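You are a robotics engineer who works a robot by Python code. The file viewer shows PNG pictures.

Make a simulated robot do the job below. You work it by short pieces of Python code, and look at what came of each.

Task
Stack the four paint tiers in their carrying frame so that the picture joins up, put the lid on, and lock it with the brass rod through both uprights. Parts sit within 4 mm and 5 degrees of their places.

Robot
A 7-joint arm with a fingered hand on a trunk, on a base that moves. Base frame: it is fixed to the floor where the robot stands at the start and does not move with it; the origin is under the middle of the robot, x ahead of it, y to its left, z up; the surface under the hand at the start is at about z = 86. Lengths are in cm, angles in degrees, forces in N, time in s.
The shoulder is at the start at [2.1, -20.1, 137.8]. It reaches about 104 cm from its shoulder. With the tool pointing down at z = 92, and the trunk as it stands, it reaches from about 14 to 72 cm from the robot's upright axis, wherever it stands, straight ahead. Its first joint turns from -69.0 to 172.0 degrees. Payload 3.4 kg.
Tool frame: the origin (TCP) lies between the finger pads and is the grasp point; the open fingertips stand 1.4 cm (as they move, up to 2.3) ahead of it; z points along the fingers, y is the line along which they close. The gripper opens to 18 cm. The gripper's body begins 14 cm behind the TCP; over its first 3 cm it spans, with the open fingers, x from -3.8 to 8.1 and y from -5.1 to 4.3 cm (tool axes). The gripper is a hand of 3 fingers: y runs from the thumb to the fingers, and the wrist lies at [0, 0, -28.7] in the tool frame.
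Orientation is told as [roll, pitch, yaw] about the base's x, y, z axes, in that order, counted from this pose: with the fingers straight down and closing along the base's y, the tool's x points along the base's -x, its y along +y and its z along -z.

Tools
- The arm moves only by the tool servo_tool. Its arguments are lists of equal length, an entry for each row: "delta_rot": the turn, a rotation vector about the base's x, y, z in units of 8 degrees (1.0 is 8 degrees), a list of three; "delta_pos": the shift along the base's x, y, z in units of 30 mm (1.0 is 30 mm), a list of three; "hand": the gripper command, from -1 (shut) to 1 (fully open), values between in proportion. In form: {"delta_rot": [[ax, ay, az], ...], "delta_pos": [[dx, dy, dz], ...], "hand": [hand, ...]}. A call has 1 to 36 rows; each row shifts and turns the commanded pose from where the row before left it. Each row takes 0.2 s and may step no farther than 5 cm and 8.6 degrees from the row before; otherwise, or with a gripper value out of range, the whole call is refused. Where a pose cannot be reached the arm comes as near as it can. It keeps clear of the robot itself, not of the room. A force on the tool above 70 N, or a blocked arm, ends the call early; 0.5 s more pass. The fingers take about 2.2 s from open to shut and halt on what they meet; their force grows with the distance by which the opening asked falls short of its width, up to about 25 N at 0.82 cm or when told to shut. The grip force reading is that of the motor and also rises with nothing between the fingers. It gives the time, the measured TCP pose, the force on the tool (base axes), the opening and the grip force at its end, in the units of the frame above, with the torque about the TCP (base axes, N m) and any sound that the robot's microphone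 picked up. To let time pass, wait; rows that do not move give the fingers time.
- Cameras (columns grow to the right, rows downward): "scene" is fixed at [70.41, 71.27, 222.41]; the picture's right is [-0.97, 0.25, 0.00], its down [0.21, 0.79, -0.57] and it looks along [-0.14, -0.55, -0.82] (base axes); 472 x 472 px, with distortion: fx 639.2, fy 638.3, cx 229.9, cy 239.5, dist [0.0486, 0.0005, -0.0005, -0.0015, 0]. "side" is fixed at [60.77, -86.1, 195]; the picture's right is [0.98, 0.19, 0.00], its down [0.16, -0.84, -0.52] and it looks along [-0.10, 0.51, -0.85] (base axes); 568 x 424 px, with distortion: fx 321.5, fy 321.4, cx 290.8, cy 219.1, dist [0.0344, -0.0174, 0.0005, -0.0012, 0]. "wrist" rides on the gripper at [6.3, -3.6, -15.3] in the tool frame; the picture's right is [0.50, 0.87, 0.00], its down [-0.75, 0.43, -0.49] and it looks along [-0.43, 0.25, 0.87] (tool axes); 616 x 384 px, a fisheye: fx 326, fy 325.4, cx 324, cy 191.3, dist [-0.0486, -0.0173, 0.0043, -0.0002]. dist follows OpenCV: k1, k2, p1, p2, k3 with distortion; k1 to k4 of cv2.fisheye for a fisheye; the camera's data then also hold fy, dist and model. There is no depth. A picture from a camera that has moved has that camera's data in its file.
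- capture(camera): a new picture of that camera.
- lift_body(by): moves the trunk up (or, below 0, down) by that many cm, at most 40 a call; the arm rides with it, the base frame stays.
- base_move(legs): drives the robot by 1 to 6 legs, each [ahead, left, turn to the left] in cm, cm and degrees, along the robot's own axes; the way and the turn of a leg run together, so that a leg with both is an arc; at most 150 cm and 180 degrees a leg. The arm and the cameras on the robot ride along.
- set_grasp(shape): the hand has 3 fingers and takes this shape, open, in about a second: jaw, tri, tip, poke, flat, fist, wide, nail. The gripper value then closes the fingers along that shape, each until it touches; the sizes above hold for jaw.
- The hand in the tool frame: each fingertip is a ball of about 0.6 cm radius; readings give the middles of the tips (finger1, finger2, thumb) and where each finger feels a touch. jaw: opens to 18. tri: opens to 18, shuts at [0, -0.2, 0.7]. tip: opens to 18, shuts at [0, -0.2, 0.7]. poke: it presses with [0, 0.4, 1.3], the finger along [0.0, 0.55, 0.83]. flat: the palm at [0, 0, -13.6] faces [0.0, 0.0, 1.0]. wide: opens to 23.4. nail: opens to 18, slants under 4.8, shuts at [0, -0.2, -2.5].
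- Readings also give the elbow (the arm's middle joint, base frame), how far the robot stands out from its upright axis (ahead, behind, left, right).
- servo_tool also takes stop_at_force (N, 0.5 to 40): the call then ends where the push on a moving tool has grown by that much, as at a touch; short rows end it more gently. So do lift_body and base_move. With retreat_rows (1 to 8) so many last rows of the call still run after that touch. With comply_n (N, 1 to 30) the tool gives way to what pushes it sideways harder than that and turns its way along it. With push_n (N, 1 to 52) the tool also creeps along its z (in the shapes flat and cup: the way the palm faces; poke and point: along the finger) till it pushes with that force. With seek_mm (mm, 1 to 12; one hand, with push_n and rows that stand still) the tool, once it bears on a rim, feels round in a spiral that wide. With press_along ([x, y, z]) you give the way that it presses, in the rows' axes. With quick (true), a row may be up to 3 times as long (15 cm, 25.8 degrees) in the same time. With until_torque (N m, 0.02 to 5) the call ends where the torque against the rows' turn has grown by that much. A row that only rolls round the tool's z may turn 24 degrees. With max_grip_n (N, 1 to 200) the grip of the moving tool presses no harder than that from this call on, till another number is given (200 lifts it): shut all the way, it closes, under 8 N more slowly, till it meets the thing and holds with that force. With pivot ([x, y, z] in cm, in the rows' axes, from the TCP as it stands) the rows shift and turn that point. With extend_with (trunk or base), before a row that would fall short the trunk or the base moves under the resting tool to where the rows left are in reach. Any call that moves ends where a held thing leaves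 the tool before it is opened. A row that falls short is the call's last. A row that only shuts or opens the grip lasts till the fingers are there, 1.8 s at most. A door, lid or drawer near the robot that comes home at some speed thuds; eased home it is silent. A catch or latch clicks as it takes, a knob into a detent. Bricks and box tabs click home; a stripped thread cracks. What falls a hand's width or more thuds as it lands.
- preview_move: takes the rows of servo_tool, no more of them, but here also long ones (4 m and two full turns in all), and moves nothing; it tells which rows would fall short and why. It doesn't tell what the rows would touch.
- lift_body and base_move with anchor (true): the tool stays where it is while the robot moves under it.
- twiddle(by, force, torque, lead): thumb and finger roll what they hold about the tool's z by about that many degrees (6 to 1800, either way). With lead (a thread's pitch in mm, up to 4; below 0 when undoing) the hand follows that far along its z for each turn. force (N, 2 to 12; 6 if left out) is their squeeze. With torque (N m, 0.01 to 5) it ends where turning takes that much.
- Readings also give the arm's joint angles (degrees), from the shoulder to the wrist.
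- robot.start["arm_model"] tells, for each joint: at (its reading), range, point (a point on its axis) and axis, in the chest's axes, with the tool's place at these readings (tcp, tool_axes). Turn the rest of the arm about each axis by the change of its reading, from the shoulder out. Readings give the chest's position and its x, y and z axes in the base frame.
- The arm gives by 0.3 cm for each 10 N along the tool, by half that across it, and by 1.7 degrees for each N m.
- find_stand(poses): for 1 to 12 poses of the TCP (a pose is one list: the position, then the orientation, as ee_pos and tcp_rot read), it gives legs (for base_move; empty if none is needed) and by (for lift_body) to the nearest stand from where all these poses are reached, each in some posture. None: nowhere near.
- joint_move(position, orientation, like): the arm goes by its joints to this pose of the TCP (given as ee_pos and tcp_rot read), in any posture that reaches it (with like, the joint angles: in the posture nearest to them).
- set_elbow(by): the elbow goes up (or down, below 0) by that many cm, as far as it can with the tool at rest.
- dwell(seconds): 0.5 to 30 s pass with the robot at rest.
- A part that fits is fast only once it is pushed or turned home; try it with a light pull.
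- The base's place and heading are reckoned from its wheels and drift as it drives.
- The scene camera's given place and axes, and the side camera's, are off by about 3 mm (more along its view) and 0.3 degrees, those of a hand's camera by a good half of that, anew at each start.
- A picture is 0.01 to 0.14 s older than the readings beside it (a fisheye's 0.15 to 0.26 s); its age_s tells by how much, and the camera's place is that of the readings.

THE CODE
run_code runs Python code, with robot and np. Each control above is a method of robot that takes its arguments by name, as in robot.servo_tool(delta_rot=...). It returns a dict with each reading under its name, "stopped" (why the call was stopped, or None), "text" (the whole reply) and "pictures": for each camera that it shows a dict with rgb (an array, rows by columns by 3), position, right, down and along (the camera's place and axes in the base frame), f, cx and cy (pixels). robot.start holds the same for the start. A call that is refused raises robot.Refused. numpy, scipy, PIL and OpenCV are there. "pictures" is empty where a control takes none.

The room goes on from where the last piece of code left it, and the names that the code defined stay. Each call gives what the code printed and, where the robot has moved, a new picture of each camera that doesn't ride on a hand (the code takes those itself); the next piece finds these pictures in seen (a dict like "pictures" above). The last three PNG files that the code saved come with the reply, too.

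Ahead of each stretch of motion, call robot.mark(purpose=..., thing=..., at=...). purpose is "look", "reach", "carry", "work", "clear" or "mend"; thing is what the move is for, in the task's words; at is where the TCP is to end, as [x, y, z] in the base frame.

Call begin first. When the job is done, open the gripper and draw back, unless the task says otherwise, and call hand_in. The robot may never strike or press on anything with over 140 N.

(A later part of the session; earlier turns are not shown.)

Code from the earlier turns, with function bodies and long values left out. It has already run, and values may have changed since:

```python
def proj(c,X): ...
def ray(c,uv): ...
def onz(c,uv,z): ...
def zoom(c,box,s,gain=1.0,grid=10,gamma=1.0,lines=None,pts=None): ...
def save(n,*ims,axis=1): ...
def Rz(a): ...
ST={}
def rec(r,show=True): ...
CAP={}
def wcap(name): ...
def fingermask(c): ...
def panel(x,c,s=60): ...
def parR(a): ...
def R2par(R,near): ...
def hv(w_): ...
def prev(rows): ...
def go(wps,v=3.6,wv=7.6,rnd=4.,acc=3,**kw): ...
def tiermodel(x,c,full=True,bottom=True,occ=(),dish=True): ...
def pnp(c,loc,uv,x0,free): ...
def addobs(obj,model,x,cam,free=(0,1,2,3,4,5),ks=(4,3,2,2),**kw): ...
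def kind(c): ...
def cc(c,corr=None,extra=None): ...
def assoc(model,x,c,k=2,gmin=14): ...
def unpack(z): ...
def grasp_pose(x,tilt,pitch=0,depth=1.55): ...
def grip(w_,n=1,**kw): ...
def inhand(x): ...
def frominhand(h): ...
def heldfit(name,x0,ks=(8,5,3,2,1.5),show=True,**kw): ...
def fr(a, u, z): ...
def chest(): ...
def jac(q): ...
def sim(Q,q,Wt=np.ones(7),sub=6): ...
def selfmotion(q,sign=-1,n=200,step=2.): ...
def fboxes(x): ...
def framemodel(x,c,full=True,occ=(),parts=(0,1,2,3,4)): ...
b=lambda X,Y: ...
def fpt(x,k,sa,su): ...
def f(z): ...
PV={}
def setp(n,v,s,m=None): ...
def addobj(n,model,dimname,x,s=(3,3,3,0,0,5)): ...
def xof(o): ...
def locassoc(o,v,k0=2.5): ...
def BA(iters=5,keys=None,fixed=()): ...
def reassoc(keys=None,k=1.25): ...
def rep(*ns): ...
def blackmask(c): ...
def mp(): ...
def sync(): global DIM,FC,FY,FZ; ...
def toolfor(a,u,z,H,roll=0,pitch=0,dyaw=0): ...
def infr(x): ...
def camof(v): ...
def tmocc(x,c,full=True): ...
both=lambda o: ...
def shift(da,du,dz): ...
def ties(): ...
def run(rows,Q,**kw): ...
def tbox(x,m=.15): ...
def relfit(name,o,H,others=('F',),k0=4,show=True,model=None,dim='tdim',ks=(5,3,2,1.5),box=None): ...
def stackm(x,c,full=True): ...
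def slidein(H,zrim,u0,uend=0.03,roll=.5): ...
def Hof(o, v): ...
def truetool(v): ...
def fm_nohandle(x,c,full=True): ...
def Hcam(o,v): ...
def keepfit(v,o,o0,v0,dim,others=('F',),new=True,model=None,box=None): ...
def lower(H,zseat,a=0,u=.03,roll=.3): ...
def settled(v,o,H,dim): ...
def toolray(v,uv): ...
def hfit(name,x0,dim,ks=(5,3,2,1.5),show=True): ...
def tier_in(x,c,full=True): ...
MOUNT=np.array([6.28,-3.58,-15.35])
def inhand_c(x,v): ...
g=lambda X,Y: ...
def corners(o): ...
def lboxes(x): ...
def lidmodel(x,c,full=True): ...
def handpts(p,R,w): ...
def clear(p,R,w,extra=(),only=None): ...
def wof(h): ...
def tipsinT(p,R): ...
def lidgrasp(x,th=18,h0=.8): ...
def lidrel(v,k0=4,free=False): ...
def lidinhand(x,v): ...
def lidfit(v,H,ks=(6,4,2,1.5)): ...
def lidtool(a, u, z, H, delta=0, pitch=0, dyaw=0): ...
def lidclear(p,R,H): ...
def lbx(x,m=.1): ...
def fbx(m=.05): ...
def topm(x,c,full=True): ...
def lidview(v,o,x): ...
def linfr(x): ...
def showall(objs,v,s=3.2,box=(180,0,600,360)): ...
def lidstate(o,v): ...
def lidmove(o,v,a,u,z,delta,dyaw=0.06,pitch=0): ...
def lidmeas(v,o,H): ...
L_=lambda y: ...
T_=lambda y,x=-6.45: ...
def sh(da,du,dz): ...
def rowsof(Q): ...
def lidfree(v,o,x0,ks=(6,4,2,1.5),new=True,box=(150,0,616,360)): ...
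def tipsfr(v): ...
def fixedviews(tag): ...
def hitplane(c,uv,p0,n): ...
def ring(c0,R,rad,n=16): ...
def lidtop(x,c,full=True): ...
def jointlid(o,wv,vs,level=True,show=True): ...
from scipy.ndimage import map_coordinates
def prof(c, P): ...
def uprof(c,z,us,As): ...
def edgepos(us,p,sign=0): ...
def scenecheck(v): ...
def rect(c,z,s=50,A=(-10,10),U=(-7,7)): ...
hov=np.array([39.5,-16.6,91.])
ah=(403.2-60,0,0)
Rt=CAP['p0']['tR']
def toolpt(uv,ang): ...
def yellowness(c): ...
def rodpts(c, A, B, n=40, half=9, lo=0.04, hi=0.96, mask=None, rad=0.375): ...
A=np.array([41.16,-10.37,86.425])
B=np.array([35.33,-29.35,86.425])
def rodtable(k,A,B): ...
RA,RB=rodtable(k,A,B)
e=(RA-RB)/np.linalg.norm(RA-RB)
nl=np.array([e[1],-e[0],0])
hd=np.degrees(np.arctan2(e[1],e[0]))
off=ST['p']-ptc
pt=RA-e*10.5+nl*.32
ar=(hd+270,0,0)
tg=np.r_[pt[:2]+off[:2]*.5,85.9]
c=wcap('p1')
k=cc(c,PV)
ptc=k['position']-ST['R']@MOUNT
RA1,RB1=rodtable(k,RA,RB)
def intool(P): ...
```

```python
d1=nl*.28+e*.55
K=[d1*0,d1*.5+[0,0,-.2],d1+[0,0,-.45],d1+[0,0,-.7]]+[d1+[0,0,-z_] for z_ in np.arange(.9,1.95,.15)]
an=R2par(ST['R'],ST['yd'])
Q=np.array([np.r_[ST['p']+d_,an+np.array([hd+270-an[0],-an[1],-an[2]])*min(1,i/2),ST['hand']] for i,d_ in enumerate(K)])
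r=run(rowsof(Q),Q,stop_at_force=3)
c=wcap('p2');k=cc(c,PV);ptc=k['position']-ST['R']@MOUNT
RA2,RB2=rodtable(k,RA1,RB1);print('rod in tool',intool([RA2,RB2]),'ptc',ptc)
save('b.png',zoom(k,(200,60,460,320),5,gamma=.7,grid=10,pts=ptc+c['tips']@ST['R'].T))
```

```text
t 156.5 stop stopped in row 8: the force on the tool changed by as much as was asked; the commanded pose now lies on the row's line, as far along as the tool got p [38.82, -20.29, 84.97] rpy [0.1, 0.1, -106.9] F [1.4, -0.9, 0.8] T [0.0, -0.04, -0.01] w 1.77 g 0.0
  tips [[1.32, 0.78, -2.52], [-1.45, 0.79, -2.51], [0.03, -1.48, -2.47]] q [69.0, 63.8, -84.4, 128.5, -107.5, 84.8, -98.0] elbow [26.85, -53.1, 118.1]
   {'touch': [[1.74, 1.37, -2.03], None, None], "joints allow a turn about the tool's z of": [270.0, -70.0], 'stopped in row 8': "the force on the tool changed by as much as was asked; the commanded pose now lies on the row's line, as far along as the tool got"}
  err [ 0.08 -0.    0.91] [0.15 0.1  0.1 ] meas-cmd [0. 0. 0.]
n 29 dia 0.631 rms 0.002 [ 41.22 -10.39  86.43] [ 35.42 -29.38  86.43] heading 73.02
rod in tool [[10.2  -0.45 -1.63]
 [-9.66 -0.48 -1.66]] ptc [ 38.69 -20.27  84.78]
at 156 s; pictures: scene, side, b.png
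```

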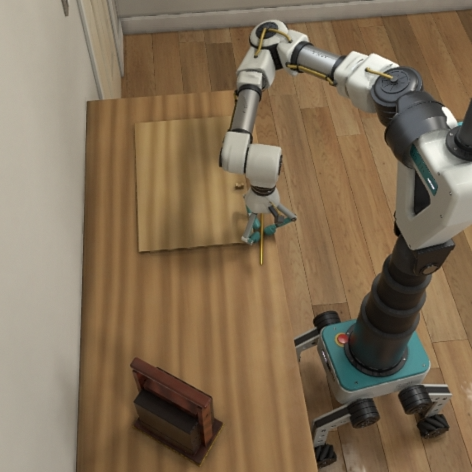

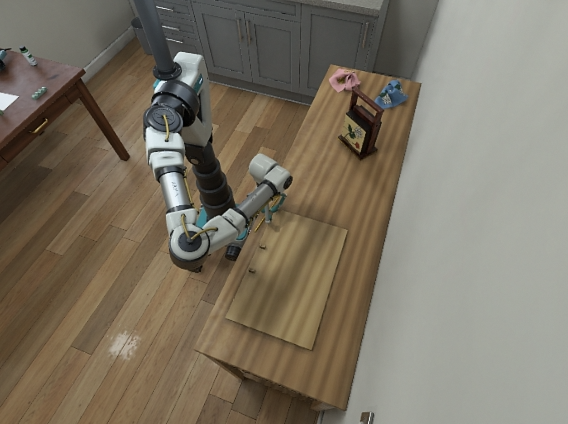

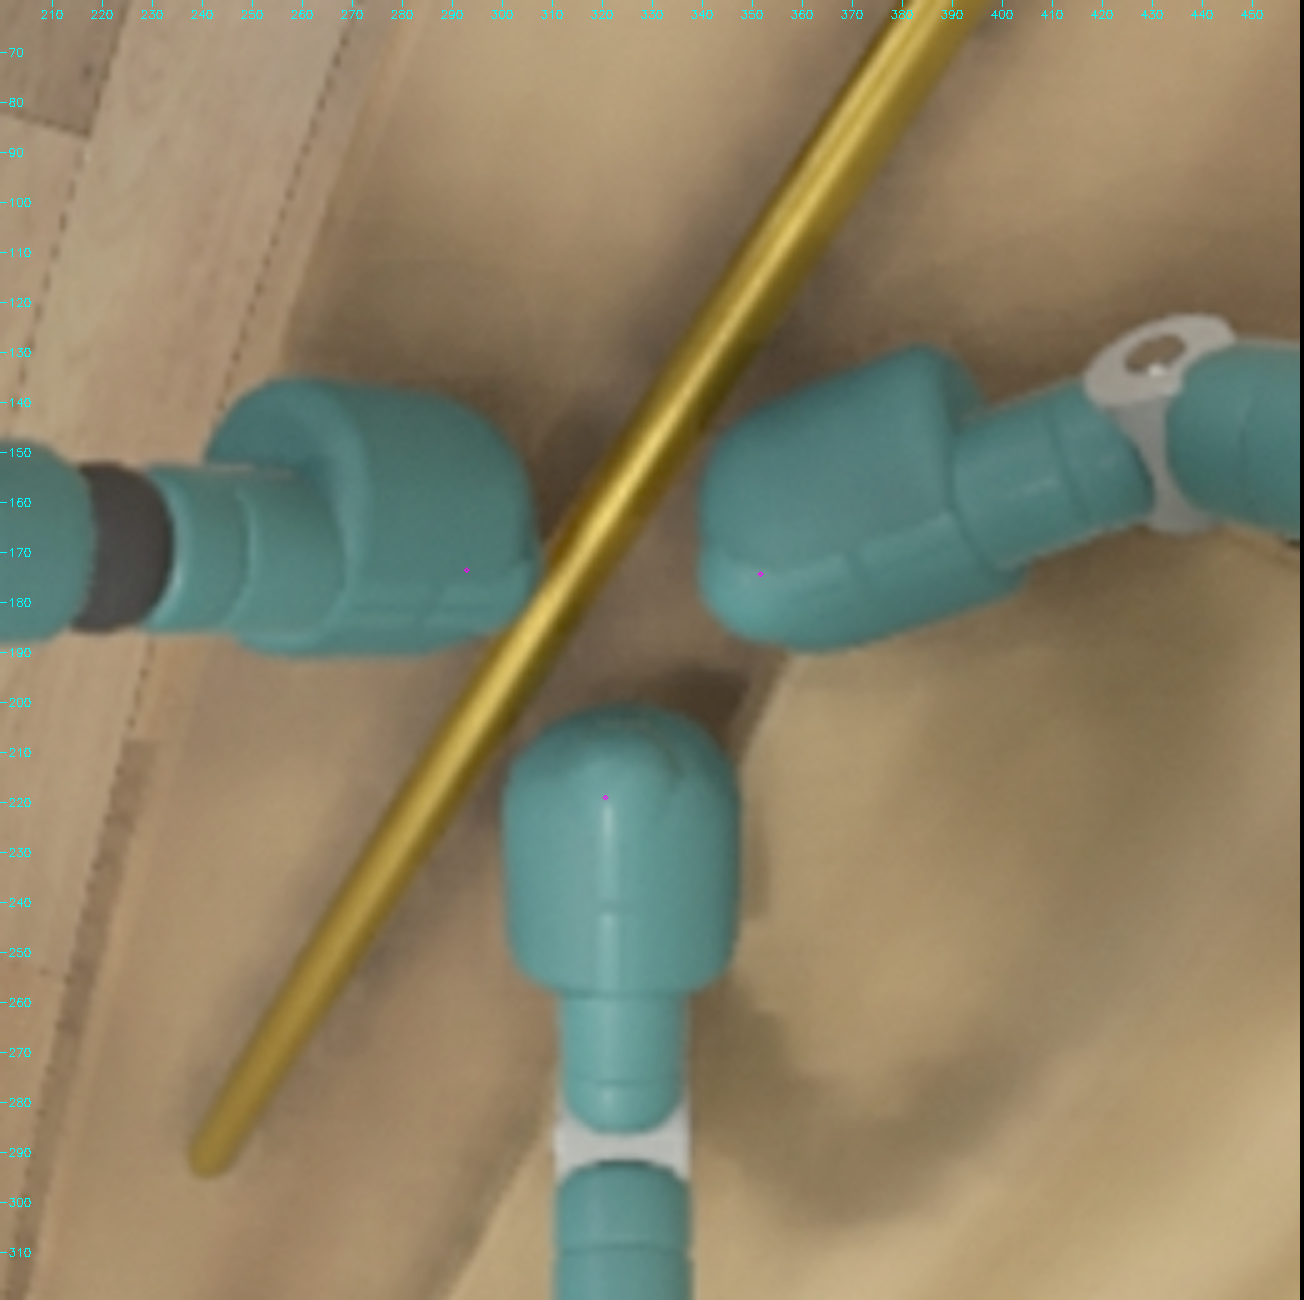

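```python
d1=-nl*.2-e*.6
K=[d1*0,d1*.5,d1,d1+[0,0,-.05]]+[d1+[0,0,-z_] for z_ in np.arange(.2,1.15,.15)]
an=R2par(ST['R'],ST['yd'])
Q=np.array([np.r_[ST['p']+d_,an,hv(1.35)] for i,d_ in enumerate(K)])
r=run(rowsof(Q),Q,stop_at_force=3.5)
c=wcap('p3');k=cc(c,PV);ptc=k['position']-ST['R']@MOUNT
RA3,RB3=rodtable(k,RA2,RB2);print('rod in tool',intool([RA3,RB3]),'ptc',ptc)
save('b.png',zoom(k,(200,60,460,320),5,gamma=.7,grid=10,pts=ptc+c['tips']@ST['R'].T))
```

```text
t 158.8 stop stopped in row 9: the force on the tool changed by as much as was asked; the commanded pose now lies on the row's line, as far along as the tool got p [38.5, -20.79, 84.52] rpy [0.1, 0.2, -106.9] F [-1.4, -0.9, 2.0] T [0.01, -0.05, -0.04] w 1.29 g 0.1
  tips [[1.1, 0.6, -2.46], [-1.1, 0.58, -2.53], [-0.05, -1.28, -2.44]] q [68.3, 65.0, -84.5, 129.0, -108.0, 84.1, -98.6] elbow [26.44, -53.8, 118.16]
   {'touch': [[2.09, 1.34, -2.28], None, None], "joints allow a turn about the tool's z of": [270.0, -70.0], 'stopped in row 9': "the force on the tool changed by as much as was asked; the commanded pose now lies on the row's line, as far along as the tool got"}
  err [0.05 0.01 0.65] [0.  0.  0.1] meas-cmd [0. 0. 0.]
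n 25 dia 0.639 rms 0.003 [ 41.23 -10.39  86.42] [ 35.43 -29.38  86.42] heading 73.0
rod in tool [[10.78 -0.21 -2.01]
 [-9.08 -0.25 -2.08]] ptc [ 38.31 -20.76  84.38]
at 159 s; pictures: scene, side, b.png
```

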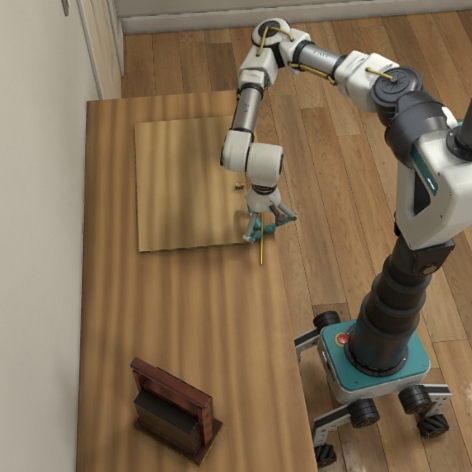

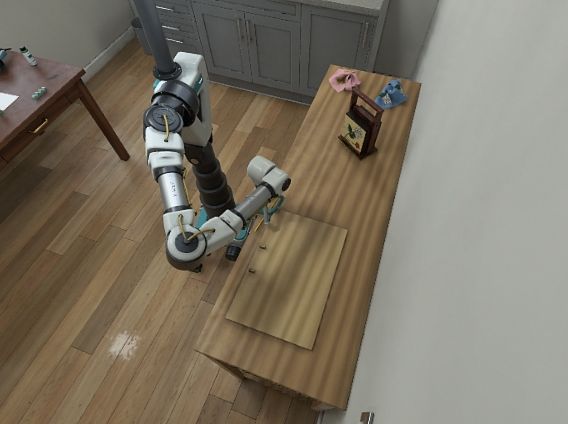

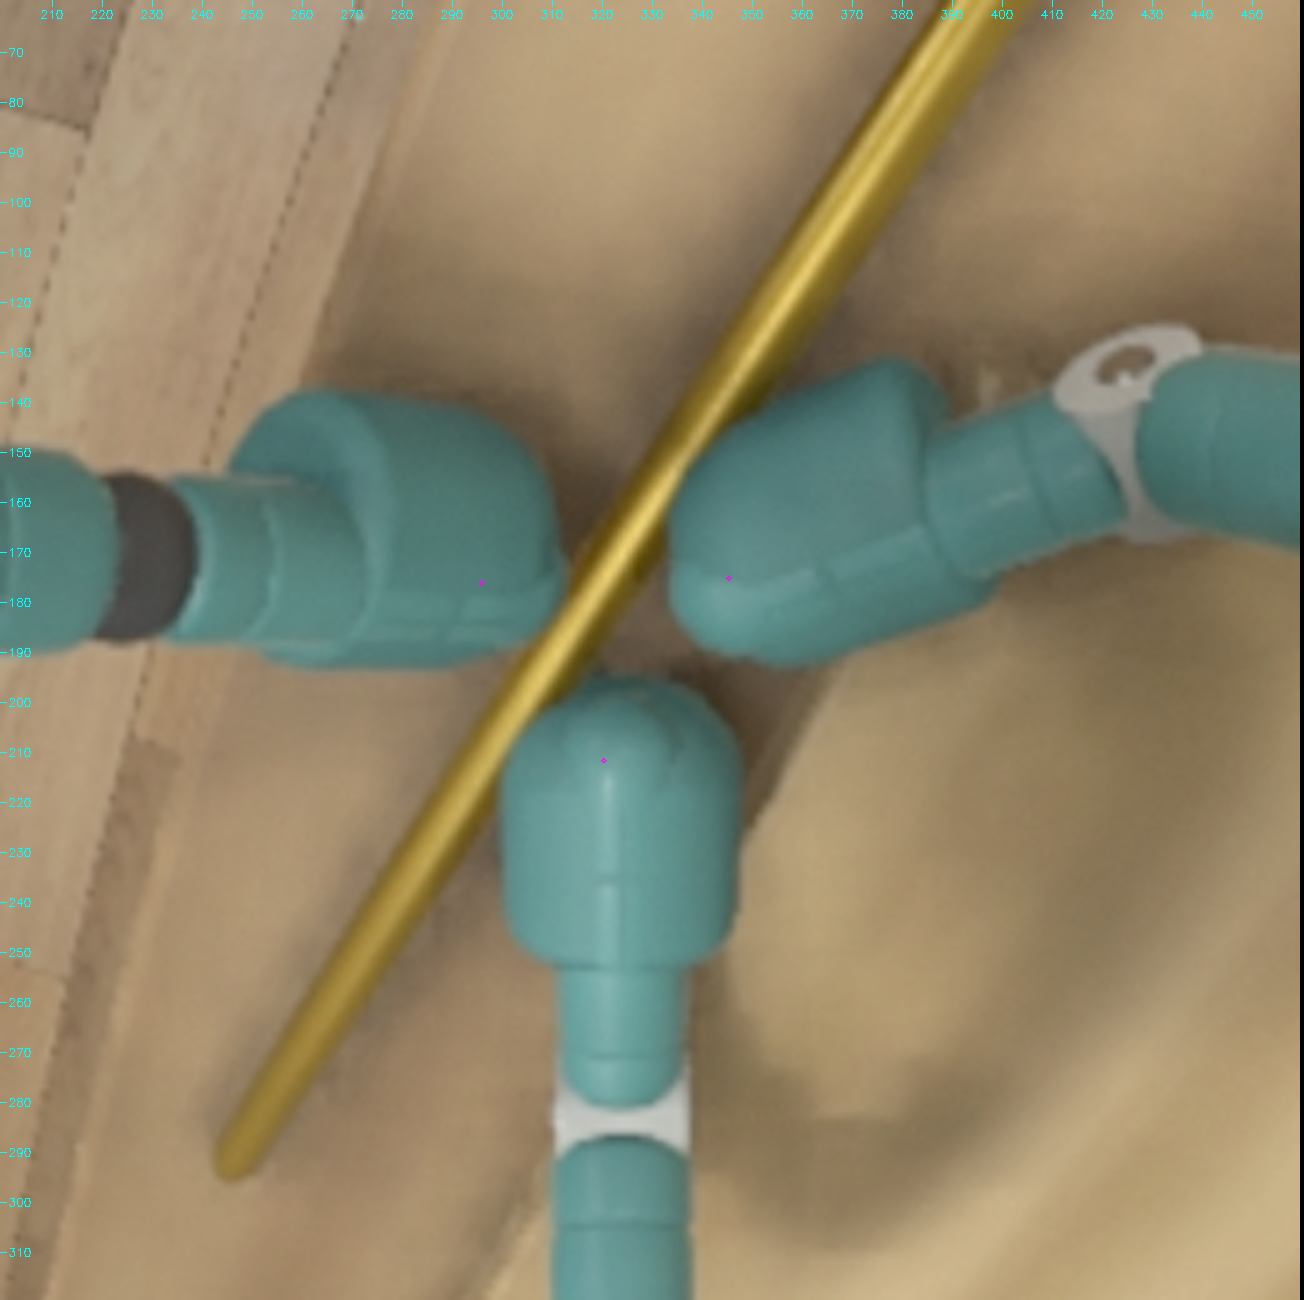

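```python
an=R2par(ST['R'],ST['yd']);piv=ST['p']+e*.5
def yawed(t_,dz): return np.r_[piv+Rz(t_)@(ST['p']-piv)+[0,0,dz]-e*.15*t_/6,an+[t_,0,0],ST['hand']]
Q=np.array([yawed(0,0),yawed(3,0),yawed(6,0),yawed(6,-.1),yawed(6,-.2),yawed(6,-.3),yawed(6,-.4),yawed(6,-.5)])
r=run(rowsof(Q),Q,stop_at_force=3.)
c=wcap('p4');k=cc(c,PV);ptc=k['position']-ST['R']@MOUNT
RA4,RB4=rodtable(k,RA3,RB3);print('rod in tool',intool([RA4,RB4]),'ptc',ptc)
save('b.png',zoom(k,(200,60,460,320),5,gamma=.7,grid=10,pts=ptc+c['tips']@ST['R'].T))
```

```text
t 161.0 stop stopped in row 7: the force on the tool changed by as much as was asked; the commanded pose now lies on the row's line, as far along as the tool got p [38.42, -20.79, 84.46] rpy [0.3, 0.4, -101.0] F [-0.2, 0.3, 2.9] T [0.06, -0.08, 0.03] w 1.3 g 0.1
  tips [[1.22, 0.59, -2.54], [-1.1, 0.58, -2.53], [-0.05, -1.28, -2.44]] q [68.3, 65.5, -84.8, 129.1, -108.1, 83.4, -104.8] elbow [25.82, -53.73, 118.18]
   {'touch': [[2.83, 1.81, -2.42], None, None], "joints allow a turn about the tool's z of": [280.0, -70.0], 'stopped in row 7': "the force on the tool changed by as much as was asked; the commanded pose now lies on the row's line, as far along as the tool got"}
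  err [-0.09  0.16  0.44] [-0.1  0.2  0.2] meas-cmd [0. 0. 0.]
n 26 dia 0.641 rms 0.002 [ 41.07 -10.34  86.42] [ 35.28 -29.34  86.42] heading 73.05
rod in tool [[11.15  0.7  -2.14]
 [-8.59 -1.35 -2.29]] ptc [ 38.27 -21.15  84.2 ]
at 161 s; pictures: scene, side, b.png
```

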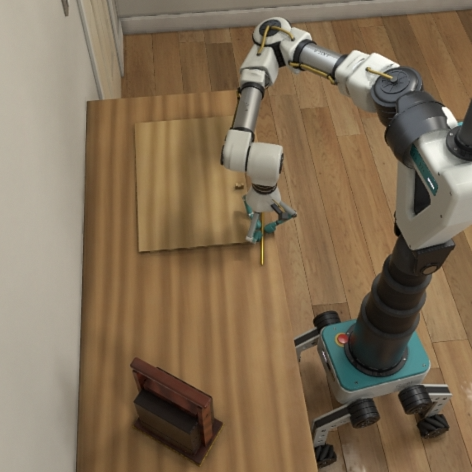

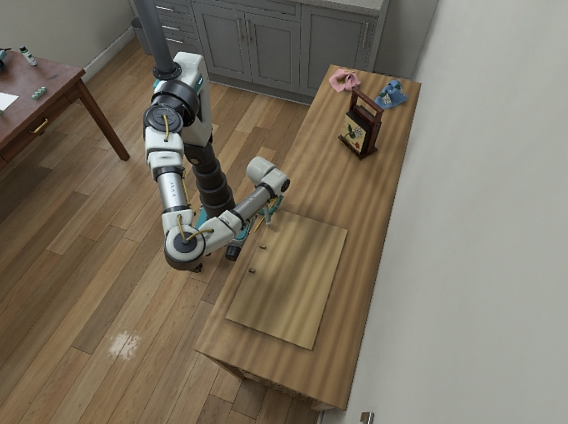

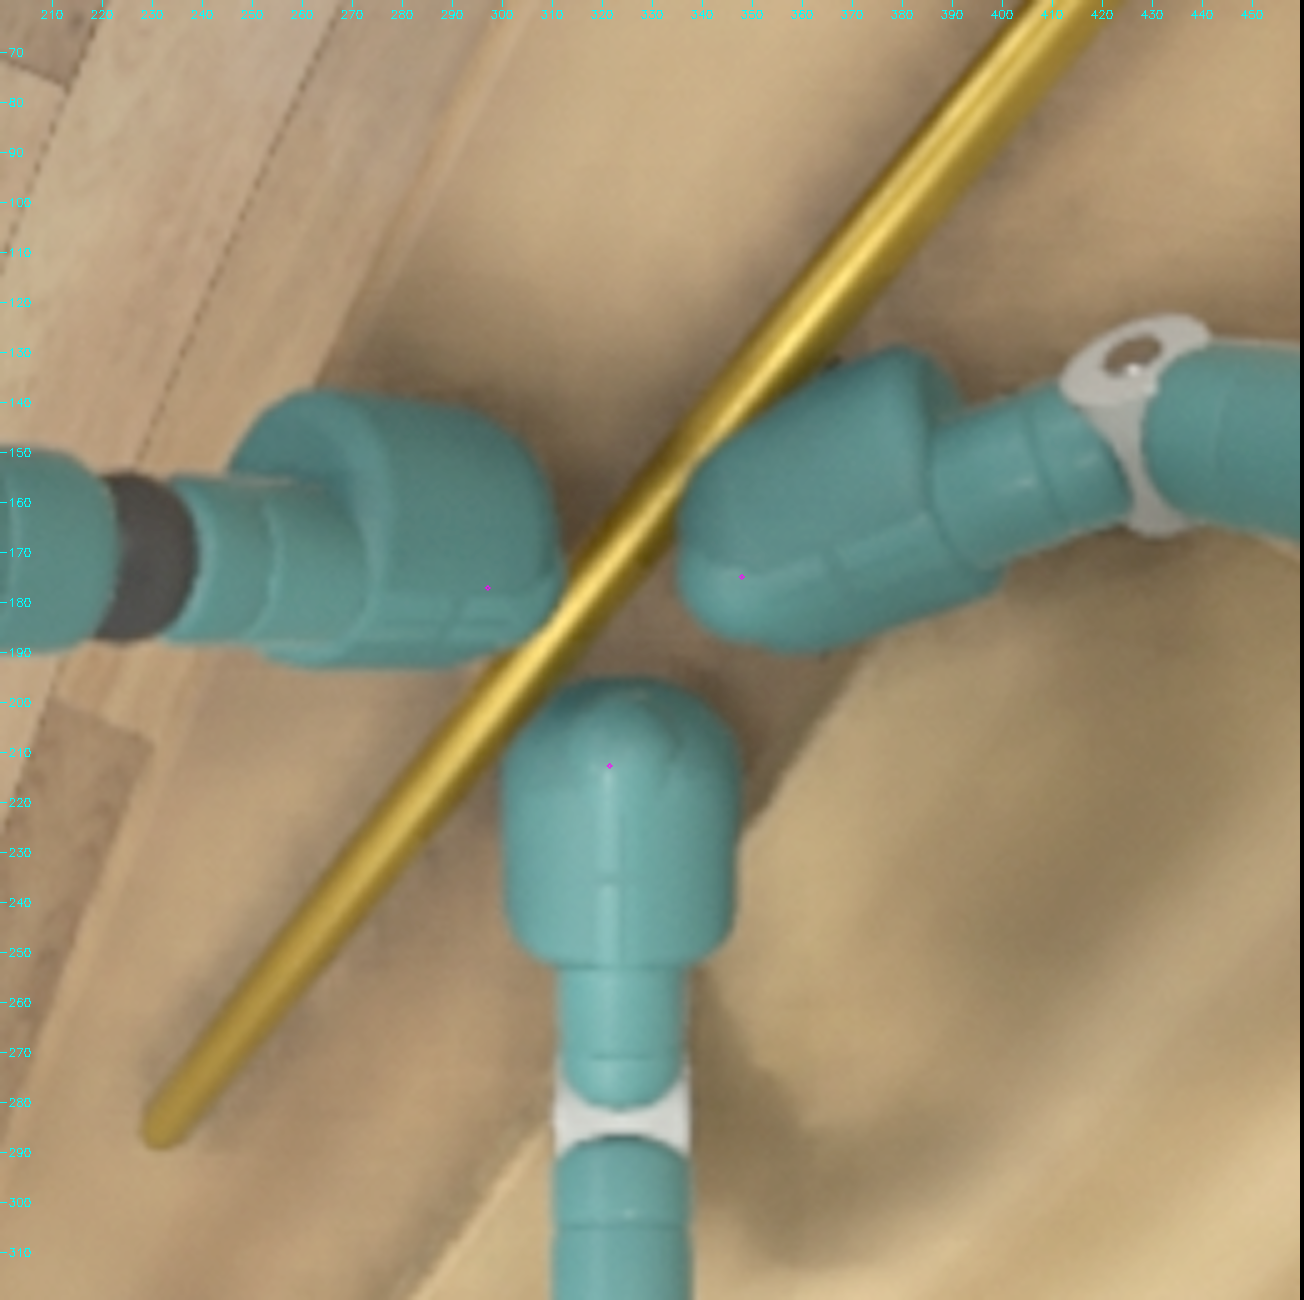

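```python
r=robot.servo_tool(delta_pos=[[0,0,0]]*5,delta_rot=[[0,0,0]]*5,hand=[-1]*5,max_grip_n=5,push_n=3);rec(r);ST['hand']=-1;ST['cp']=ST['p'].copy()
c=wcap('p5');k=cc(c,PV);ptc=k['position']-ST['R']@MOUNT
RA5,RB5=rodtable(k,RA4+nl*-.5,RB4+nl*.5);print('rod in tool',intool([RA5,RB5]),'ptc',ptc)
save('b.png',zoom(k,(200,60,460,320),5,gamma=.7,grid=10,pts=ptc+c['tips']@ST['R'].T))
```

```text
t 162.5 stop None p [38.44, -20.84, 84.44] rpy [0.2, 0.2, -101.0] F [-0.6, 0.0, 1.7] T [0.05, -0.05, 0.01] w 0.52 g 5.2
  tips [[0.52, 0.4, -2.46], [-0.52, 0.33, -2.5], [0.07, -1.0, -2.6]] q [68.3, 65.5, -84.8, 129.0, -108.1, 83.4, -104.8] elbow [25.82, -53.73, 118.18]
   {'mean force': [0.22, 0.56, 2.17], 'touch': [[0.7, 0.58, -2.19], [-0.16, 0.05, -1.95], [0.02, -0.68, -2.3]], "joints allow a turn about the tool's z of": [280.0, -70.0]}
n 27 dia 0.631 rms 0.003 [ 40.86 -10.27  86.42] [ 35.24 -29.33  86.42] heading 73.54
rod in tool [[11.26  0.45 -2.19]
 [-8.52 -1.44 -2.26]] ptc [ 38.28 -21.23  84.2 ]
at 163 s; pictures: scene, side, b.png
```

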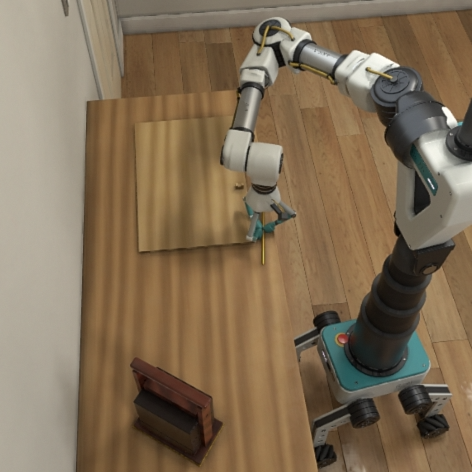

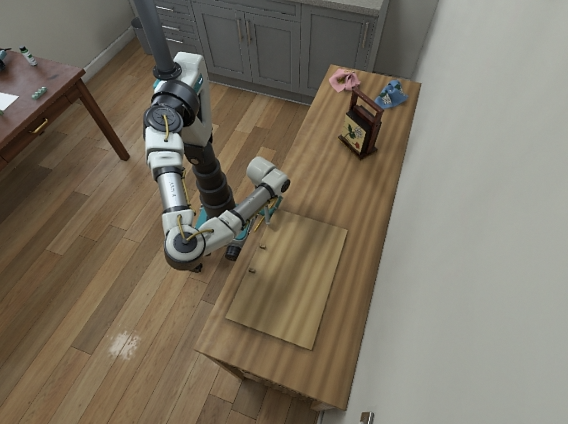

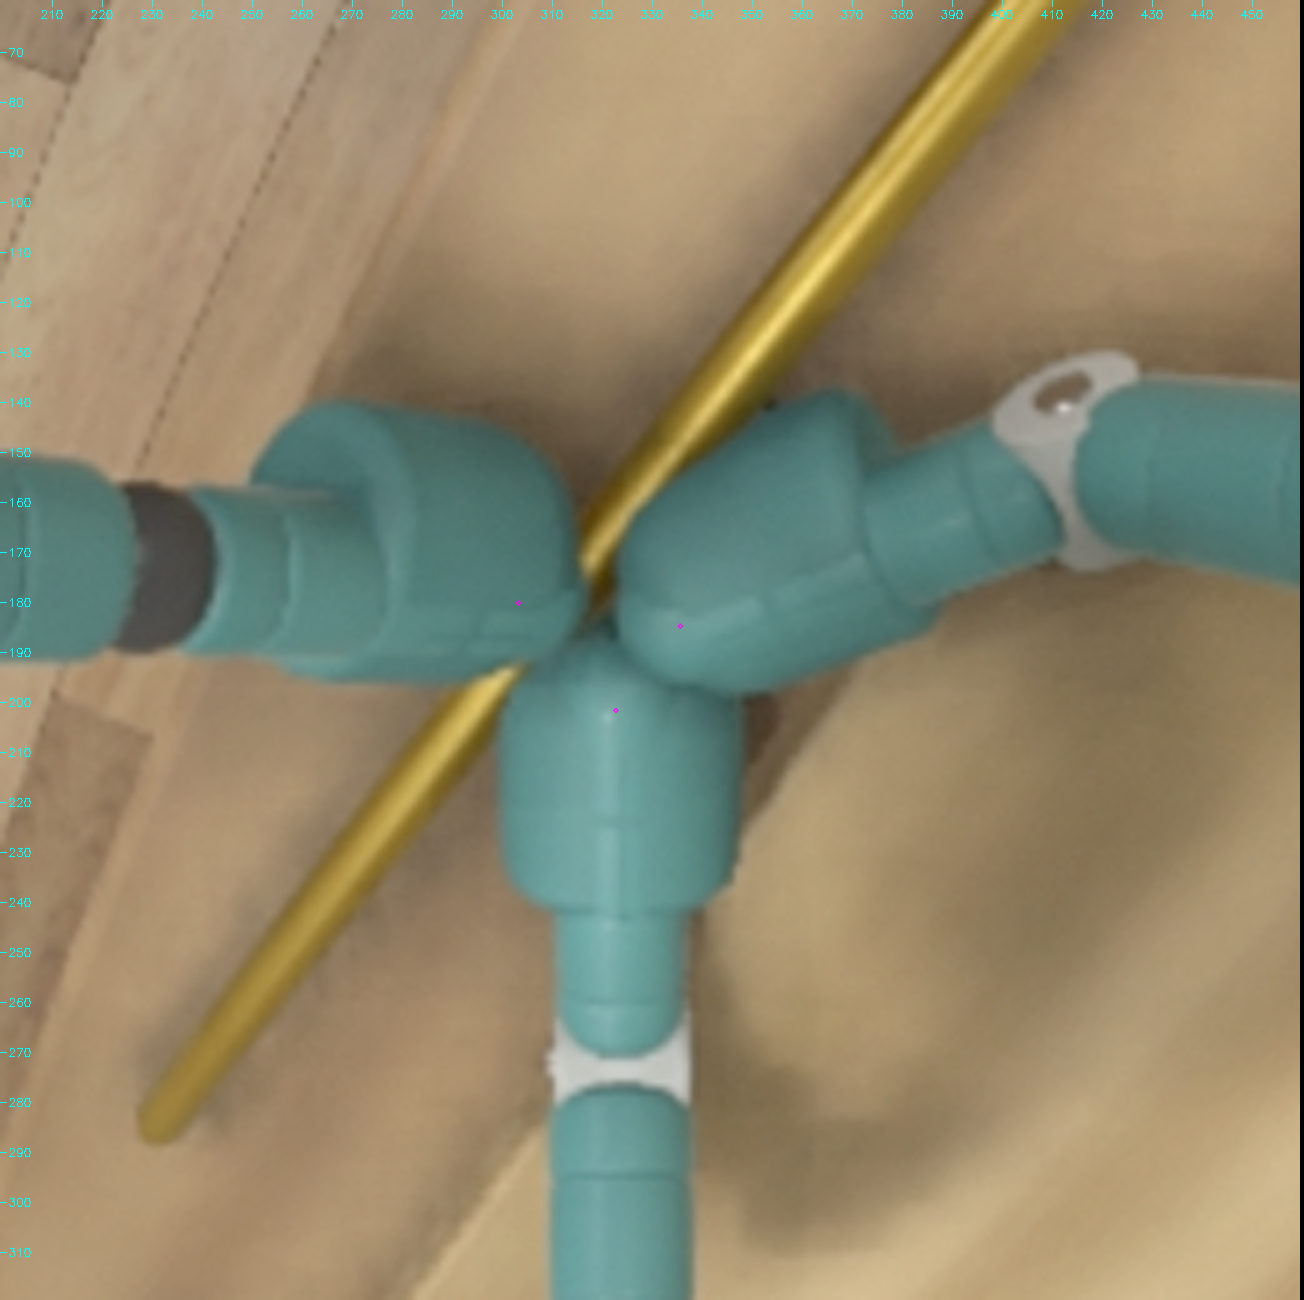

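```python
robot.mark(purpose='mend',thing='brass rod',at=(ST['p']-nl*.7).round(1).tolist())
an=R2par(ST['R'],ST['yd'])
K=[np.zeros(3),-nl*.15+[0,0,.06],-nl*.4+[0,0,.1],-nl*.62+e*.0+[0,0,.1],-nl*.72+[0,0,.1]]
Q=np.array([np.r_[ST['p']+d_,an,-1] for d_ in K]);run(rowsof(Q),Q,max_grip_n=5)
c=wcap('p6');k=cc(c,PV);ptc=k['position']-ST['R']@MOUNT
RA6,RB6=rodtable(k,RA5-nl*.7,RB5-nl*.7);print('rod in tool',intool([RA6,RB6]),'ptc',ptc)
save('b.png',zoom(k,(160,0,480,330),4,gamma=.7,grid=10,pts=ptc+c['tips']@ST['R'].T))
```

```text
t 163.5 stop None p [37.77, -20.73, 84.37] rpy [0.2, 0.1, -101.0] F [1.1, 0.2, 0.1] T [-0.02, 0.02, -0.01] w 0.52 g 5.0
  tips [[0.52, 0.4, -2.46], [-0.52, 0.33, -2.5], [0.0, -1.0, -2.6]] q [68.0, 65.5, -84.9, 130.0, -108.4, 83.7, -103.8] elbow [25.81, -53.42, 118.13]
   {'touch': [[0.03, 0.17, -2.0], [-0.07, 0.07, -1.97], [0.02, -0.66, -2.21]], "joints allow a turn about the tool's z of": [280.0, -70.0]}
  err [ 0.02 -0.1  -0.17] [ 0.   0.  -0.1] meas-cmd [ 0.02 -0.1  -0.17]
n 28 dia 0.64 rms 0.002 [ 40.26 -10.09  86.42] [ 34.6  -29.13  86.42] heading 73.45
rod in tool [[11.11  0.51 -2.1 ]
 [-8.66 -1.41 -2.14]] ptc [ 37.65 -20.9   84.31]
at 164 s; pictures: scene, side, b.png
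```

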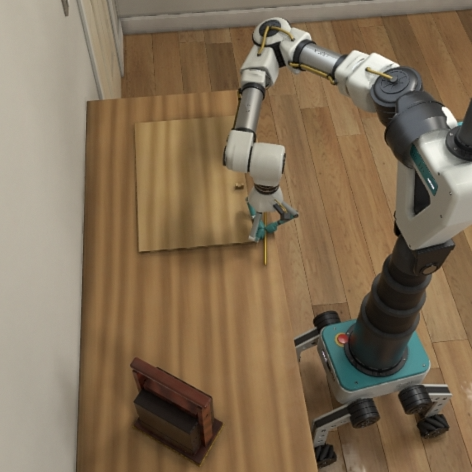

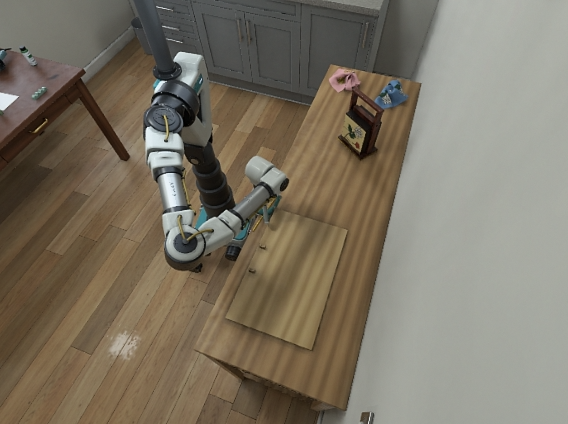

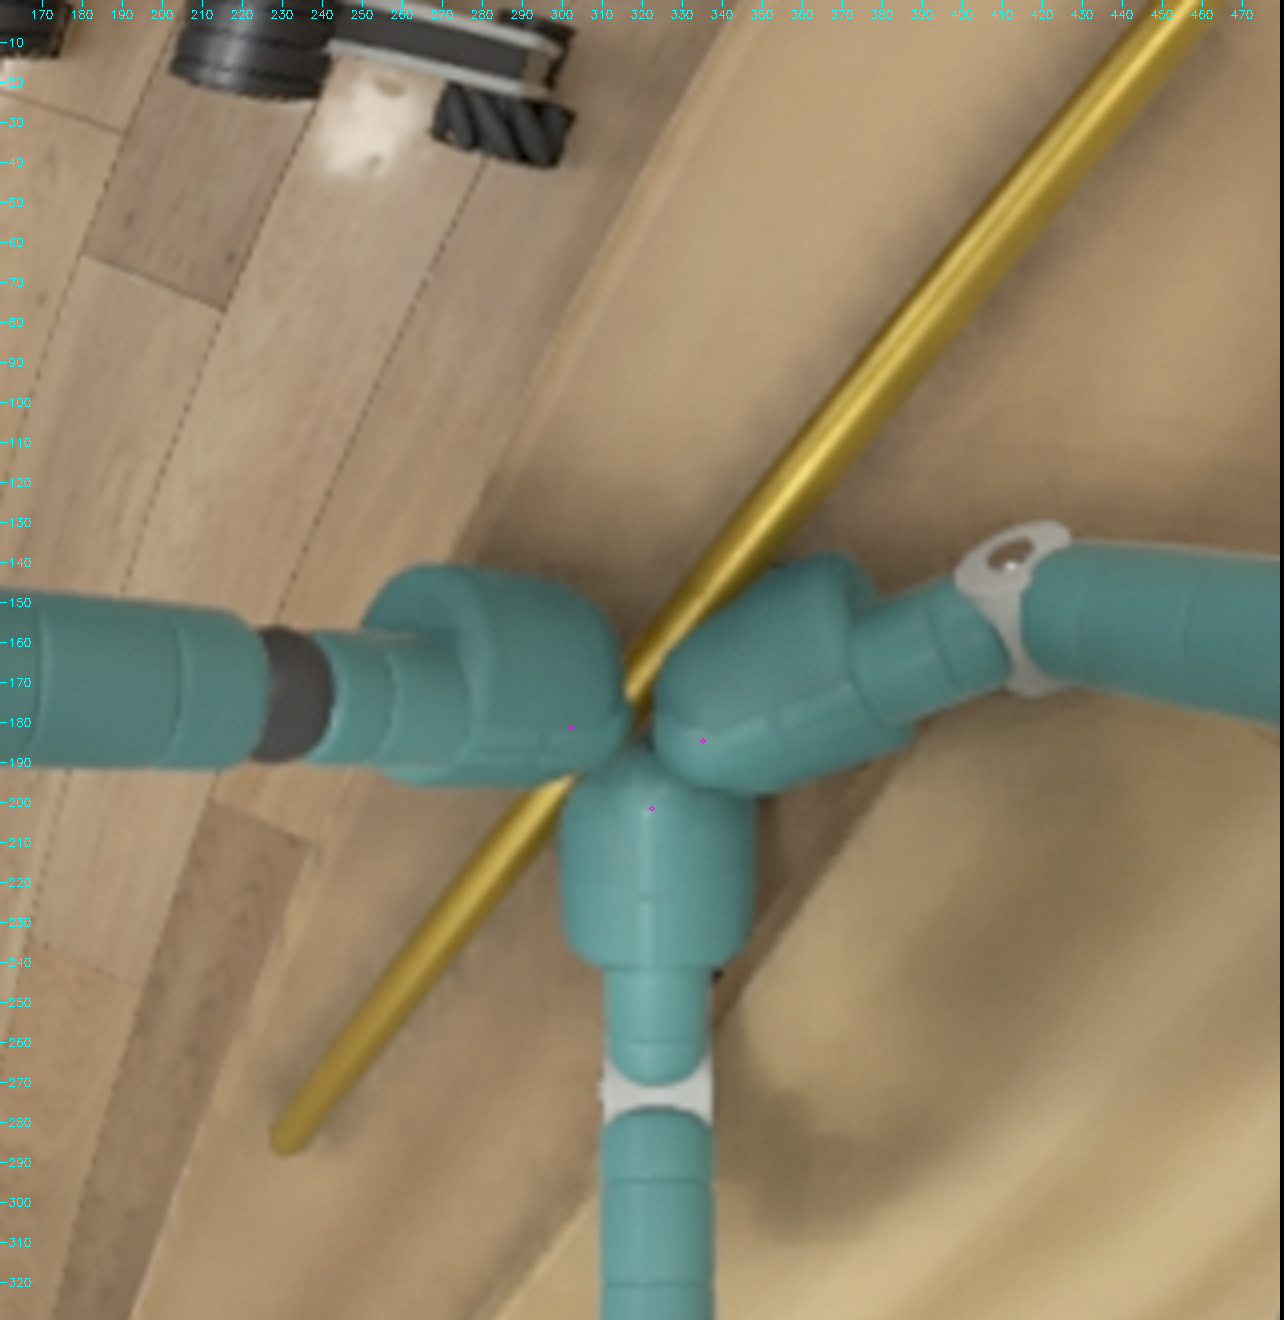

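```python
an=R2par(ST['R'],ST['yd']);d1=-nl*.2+e*.7
K=[d1*0,d1*0,d1*.5,d1,d1]+[d1+[0,0,-z_] for z_ in np.arange(.1,.85,.1)]
Q=np.array([np.r_[ST['p']+d_,an+[-1.5*min(i/3,1),0,0],hv(1.6)] for i,d_ in enumerate(K)])
r=run(rowsof(Q),Q,stop_at_force=3.)
c=wcap('p7');k=cc(c,PV);ptc=k['position']-ST['R']@MOUNT
RA7,RB7=rodtable(k,RA6,RB6);print('rod in tool',intool([RA7,RB7]),'ptc',ptc)
save('b.png',zoom(k,(200,60,460,320),5,gamma=.7,grid=10,pts=ptc+c['tips']@ST['R'].T))
```

```text
t 165.8 stop stopped in row 9: the force on the tool changed by as much as was asked; the commanded pose now lies on the row's line, as far along as the tool got p [37.7, -20.0, 84.28] rpy [-0.1, -0.3, -102.6] F [0.3, -0.9, 1.7] T [0.04, 0.02, 0.0] w 1.57 g 0.0
  tips [[1.19, 0.68, -2.5], [-1.16, 0.7, -2.51], [0.05, -1.36, -2.42]] q [67.8, 63.7, -84.8, 129.7, -108.7, 84.6, -100.9] elbow [26.66, -52.88, 117.94]
   {'touch': [None, None, [0.09, -1.18, -1.87]], "joints allow a turn about the tool's z of": [280.0, -70.0], 'stopped in row 9': "the force on the tool changed by as much as was asked; the commanded pose now lies on the row's line, as far along as the tool got"}
  err [-0.08  0.    0.71] [-0.1 -0.3 -0.4] meas-cmd [0. 0. 0.]
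n 28 dia 0.618 rms 0.002 [ 40.2  -10.07  86.42] [ 34.54 -29.12  86.42] heading 73.44
rod in tool [[10.39  0.3  -2.38]
 [-9.43 -1.07 -2.27]] ptc [ 37.63 -20.15  84.1 ]
at 166 s; pictures: scene, side, b.png
```

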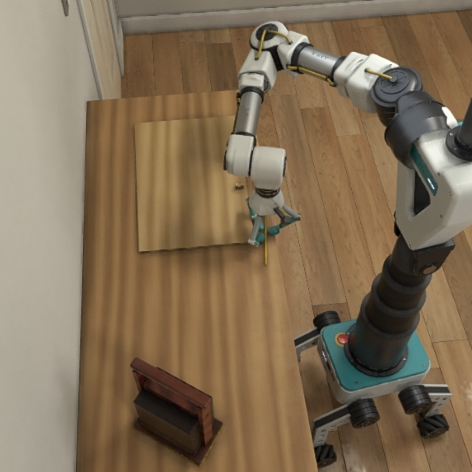

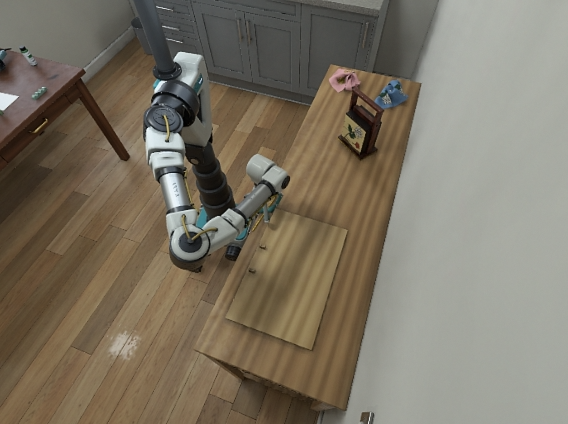

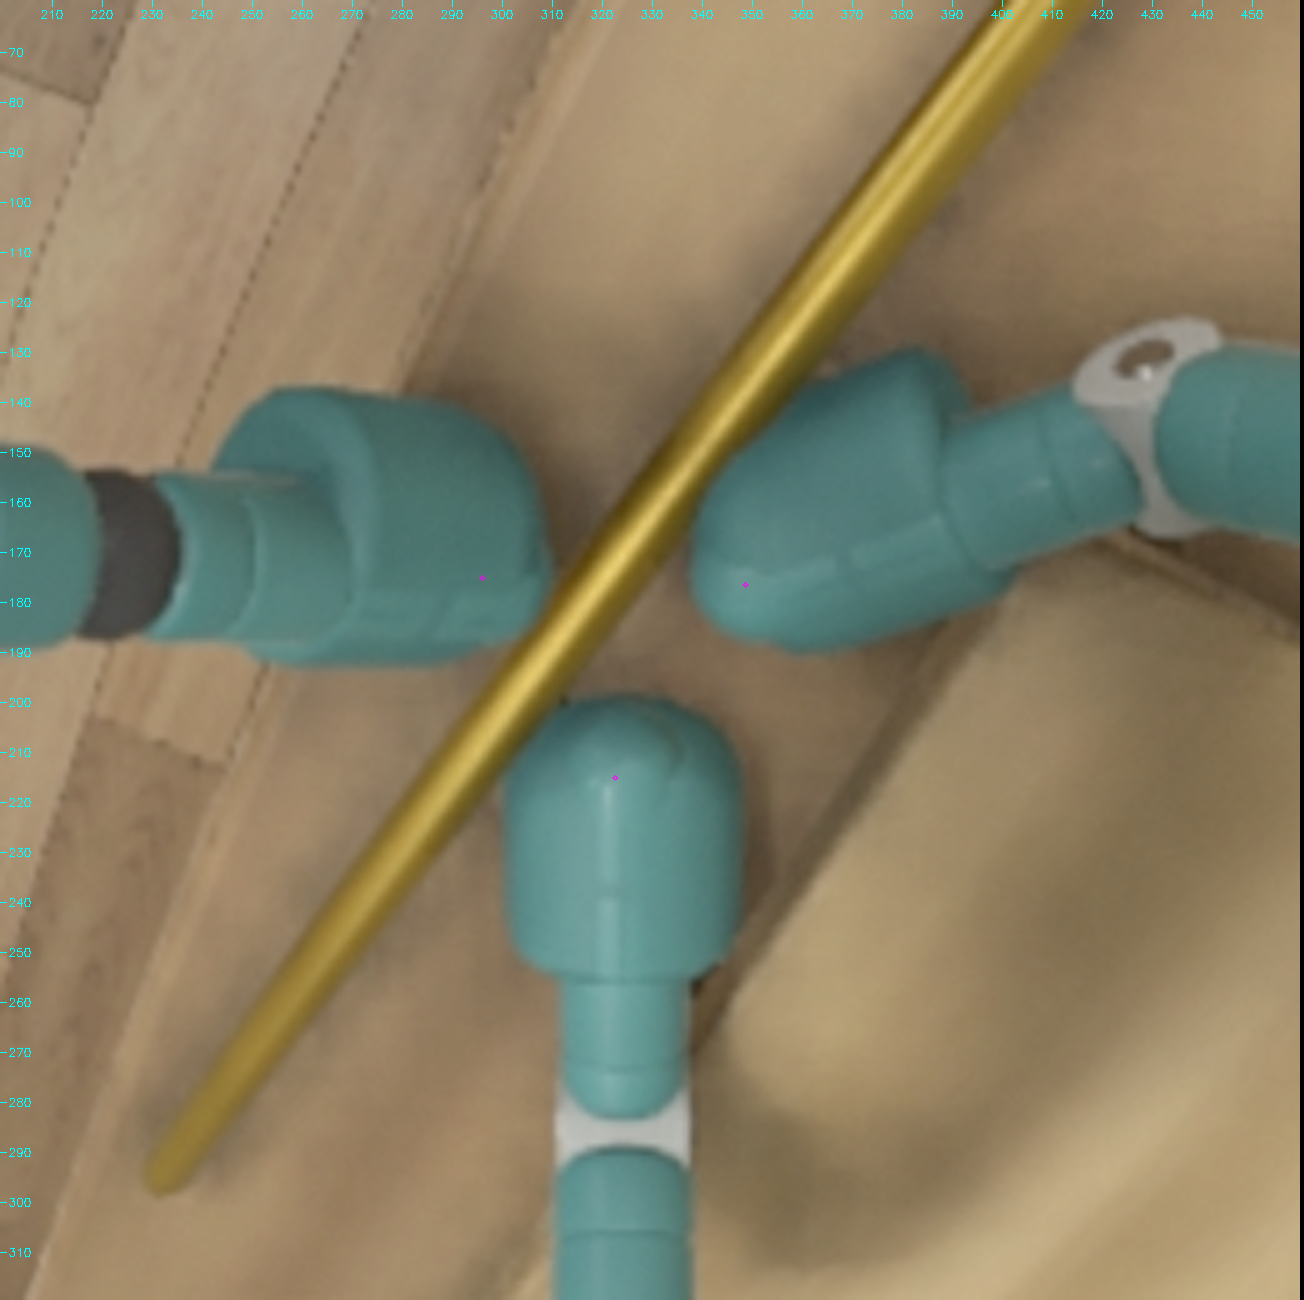

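```python
robot.mark(purpose='reach',thing='brass rod',at=ST['p'].round(1).tolist())
r=robot.servo_tool(delta_pos=[[0,0,0]]*5,delta_rot=[[0,0,0]]*5,hand=[-1]*5,max_grip_n=5,push_n=3);rec(r);ST['hand']=-1;ST['cp']=ST['p'].copy()
c=wcap('p8');k=cc(c,PV);ptc=k['position']-ST['R']@MOUNT
RA8,RB8=rodtable(k,RA7,RB7);print('rod in tool',intool([RA8,RB8]),'ptc',ptc)
save('b.png',zoom(k,(200,60,460,320),5,gamma=.7,grid=10,pts=ptc+c['tips']@ST['R'].T))
```

```text
t 167.3 stop None p [37.69, -20.04, 84.28] rpy [0.0, -0.2, -102.6] F [-0.1, -0.4, 2.4] T [-0.02, 0.0, 0.05] w 0.51 g 5.5
  tips [[0.51, 0.33, -2.59], [-0.49, 0.43, -2.37], [0.05, -0.99, -2.66]] q [67.8, 63.8, -84.8, 129.7, -108.7, 84.6, -100.9] elbow [26.5, -53.07, 117.51]
   {'mean force': [0.47, -0.19, 1.83], 'touch': [[0.18, 0.19, -2.21], [-0.17, 0.21, -2.2], [0.01, -0.79, -2.29]], "joints allow a turn about the tool's z of": [280.0, -70.0]}
n 28 dia 0.629 rms 0.002 [ 40.14 -10.05  86.42] [ 34.48 -29.1   86.42] heading 73.47
rod in tool [[10.42  0.2  -2.37]
 [-9.4  -1.16 -2.3 ]] ptc [ 37.66 -20.18  84.09]
at 167 s; pictures: scene, side, b.png
```

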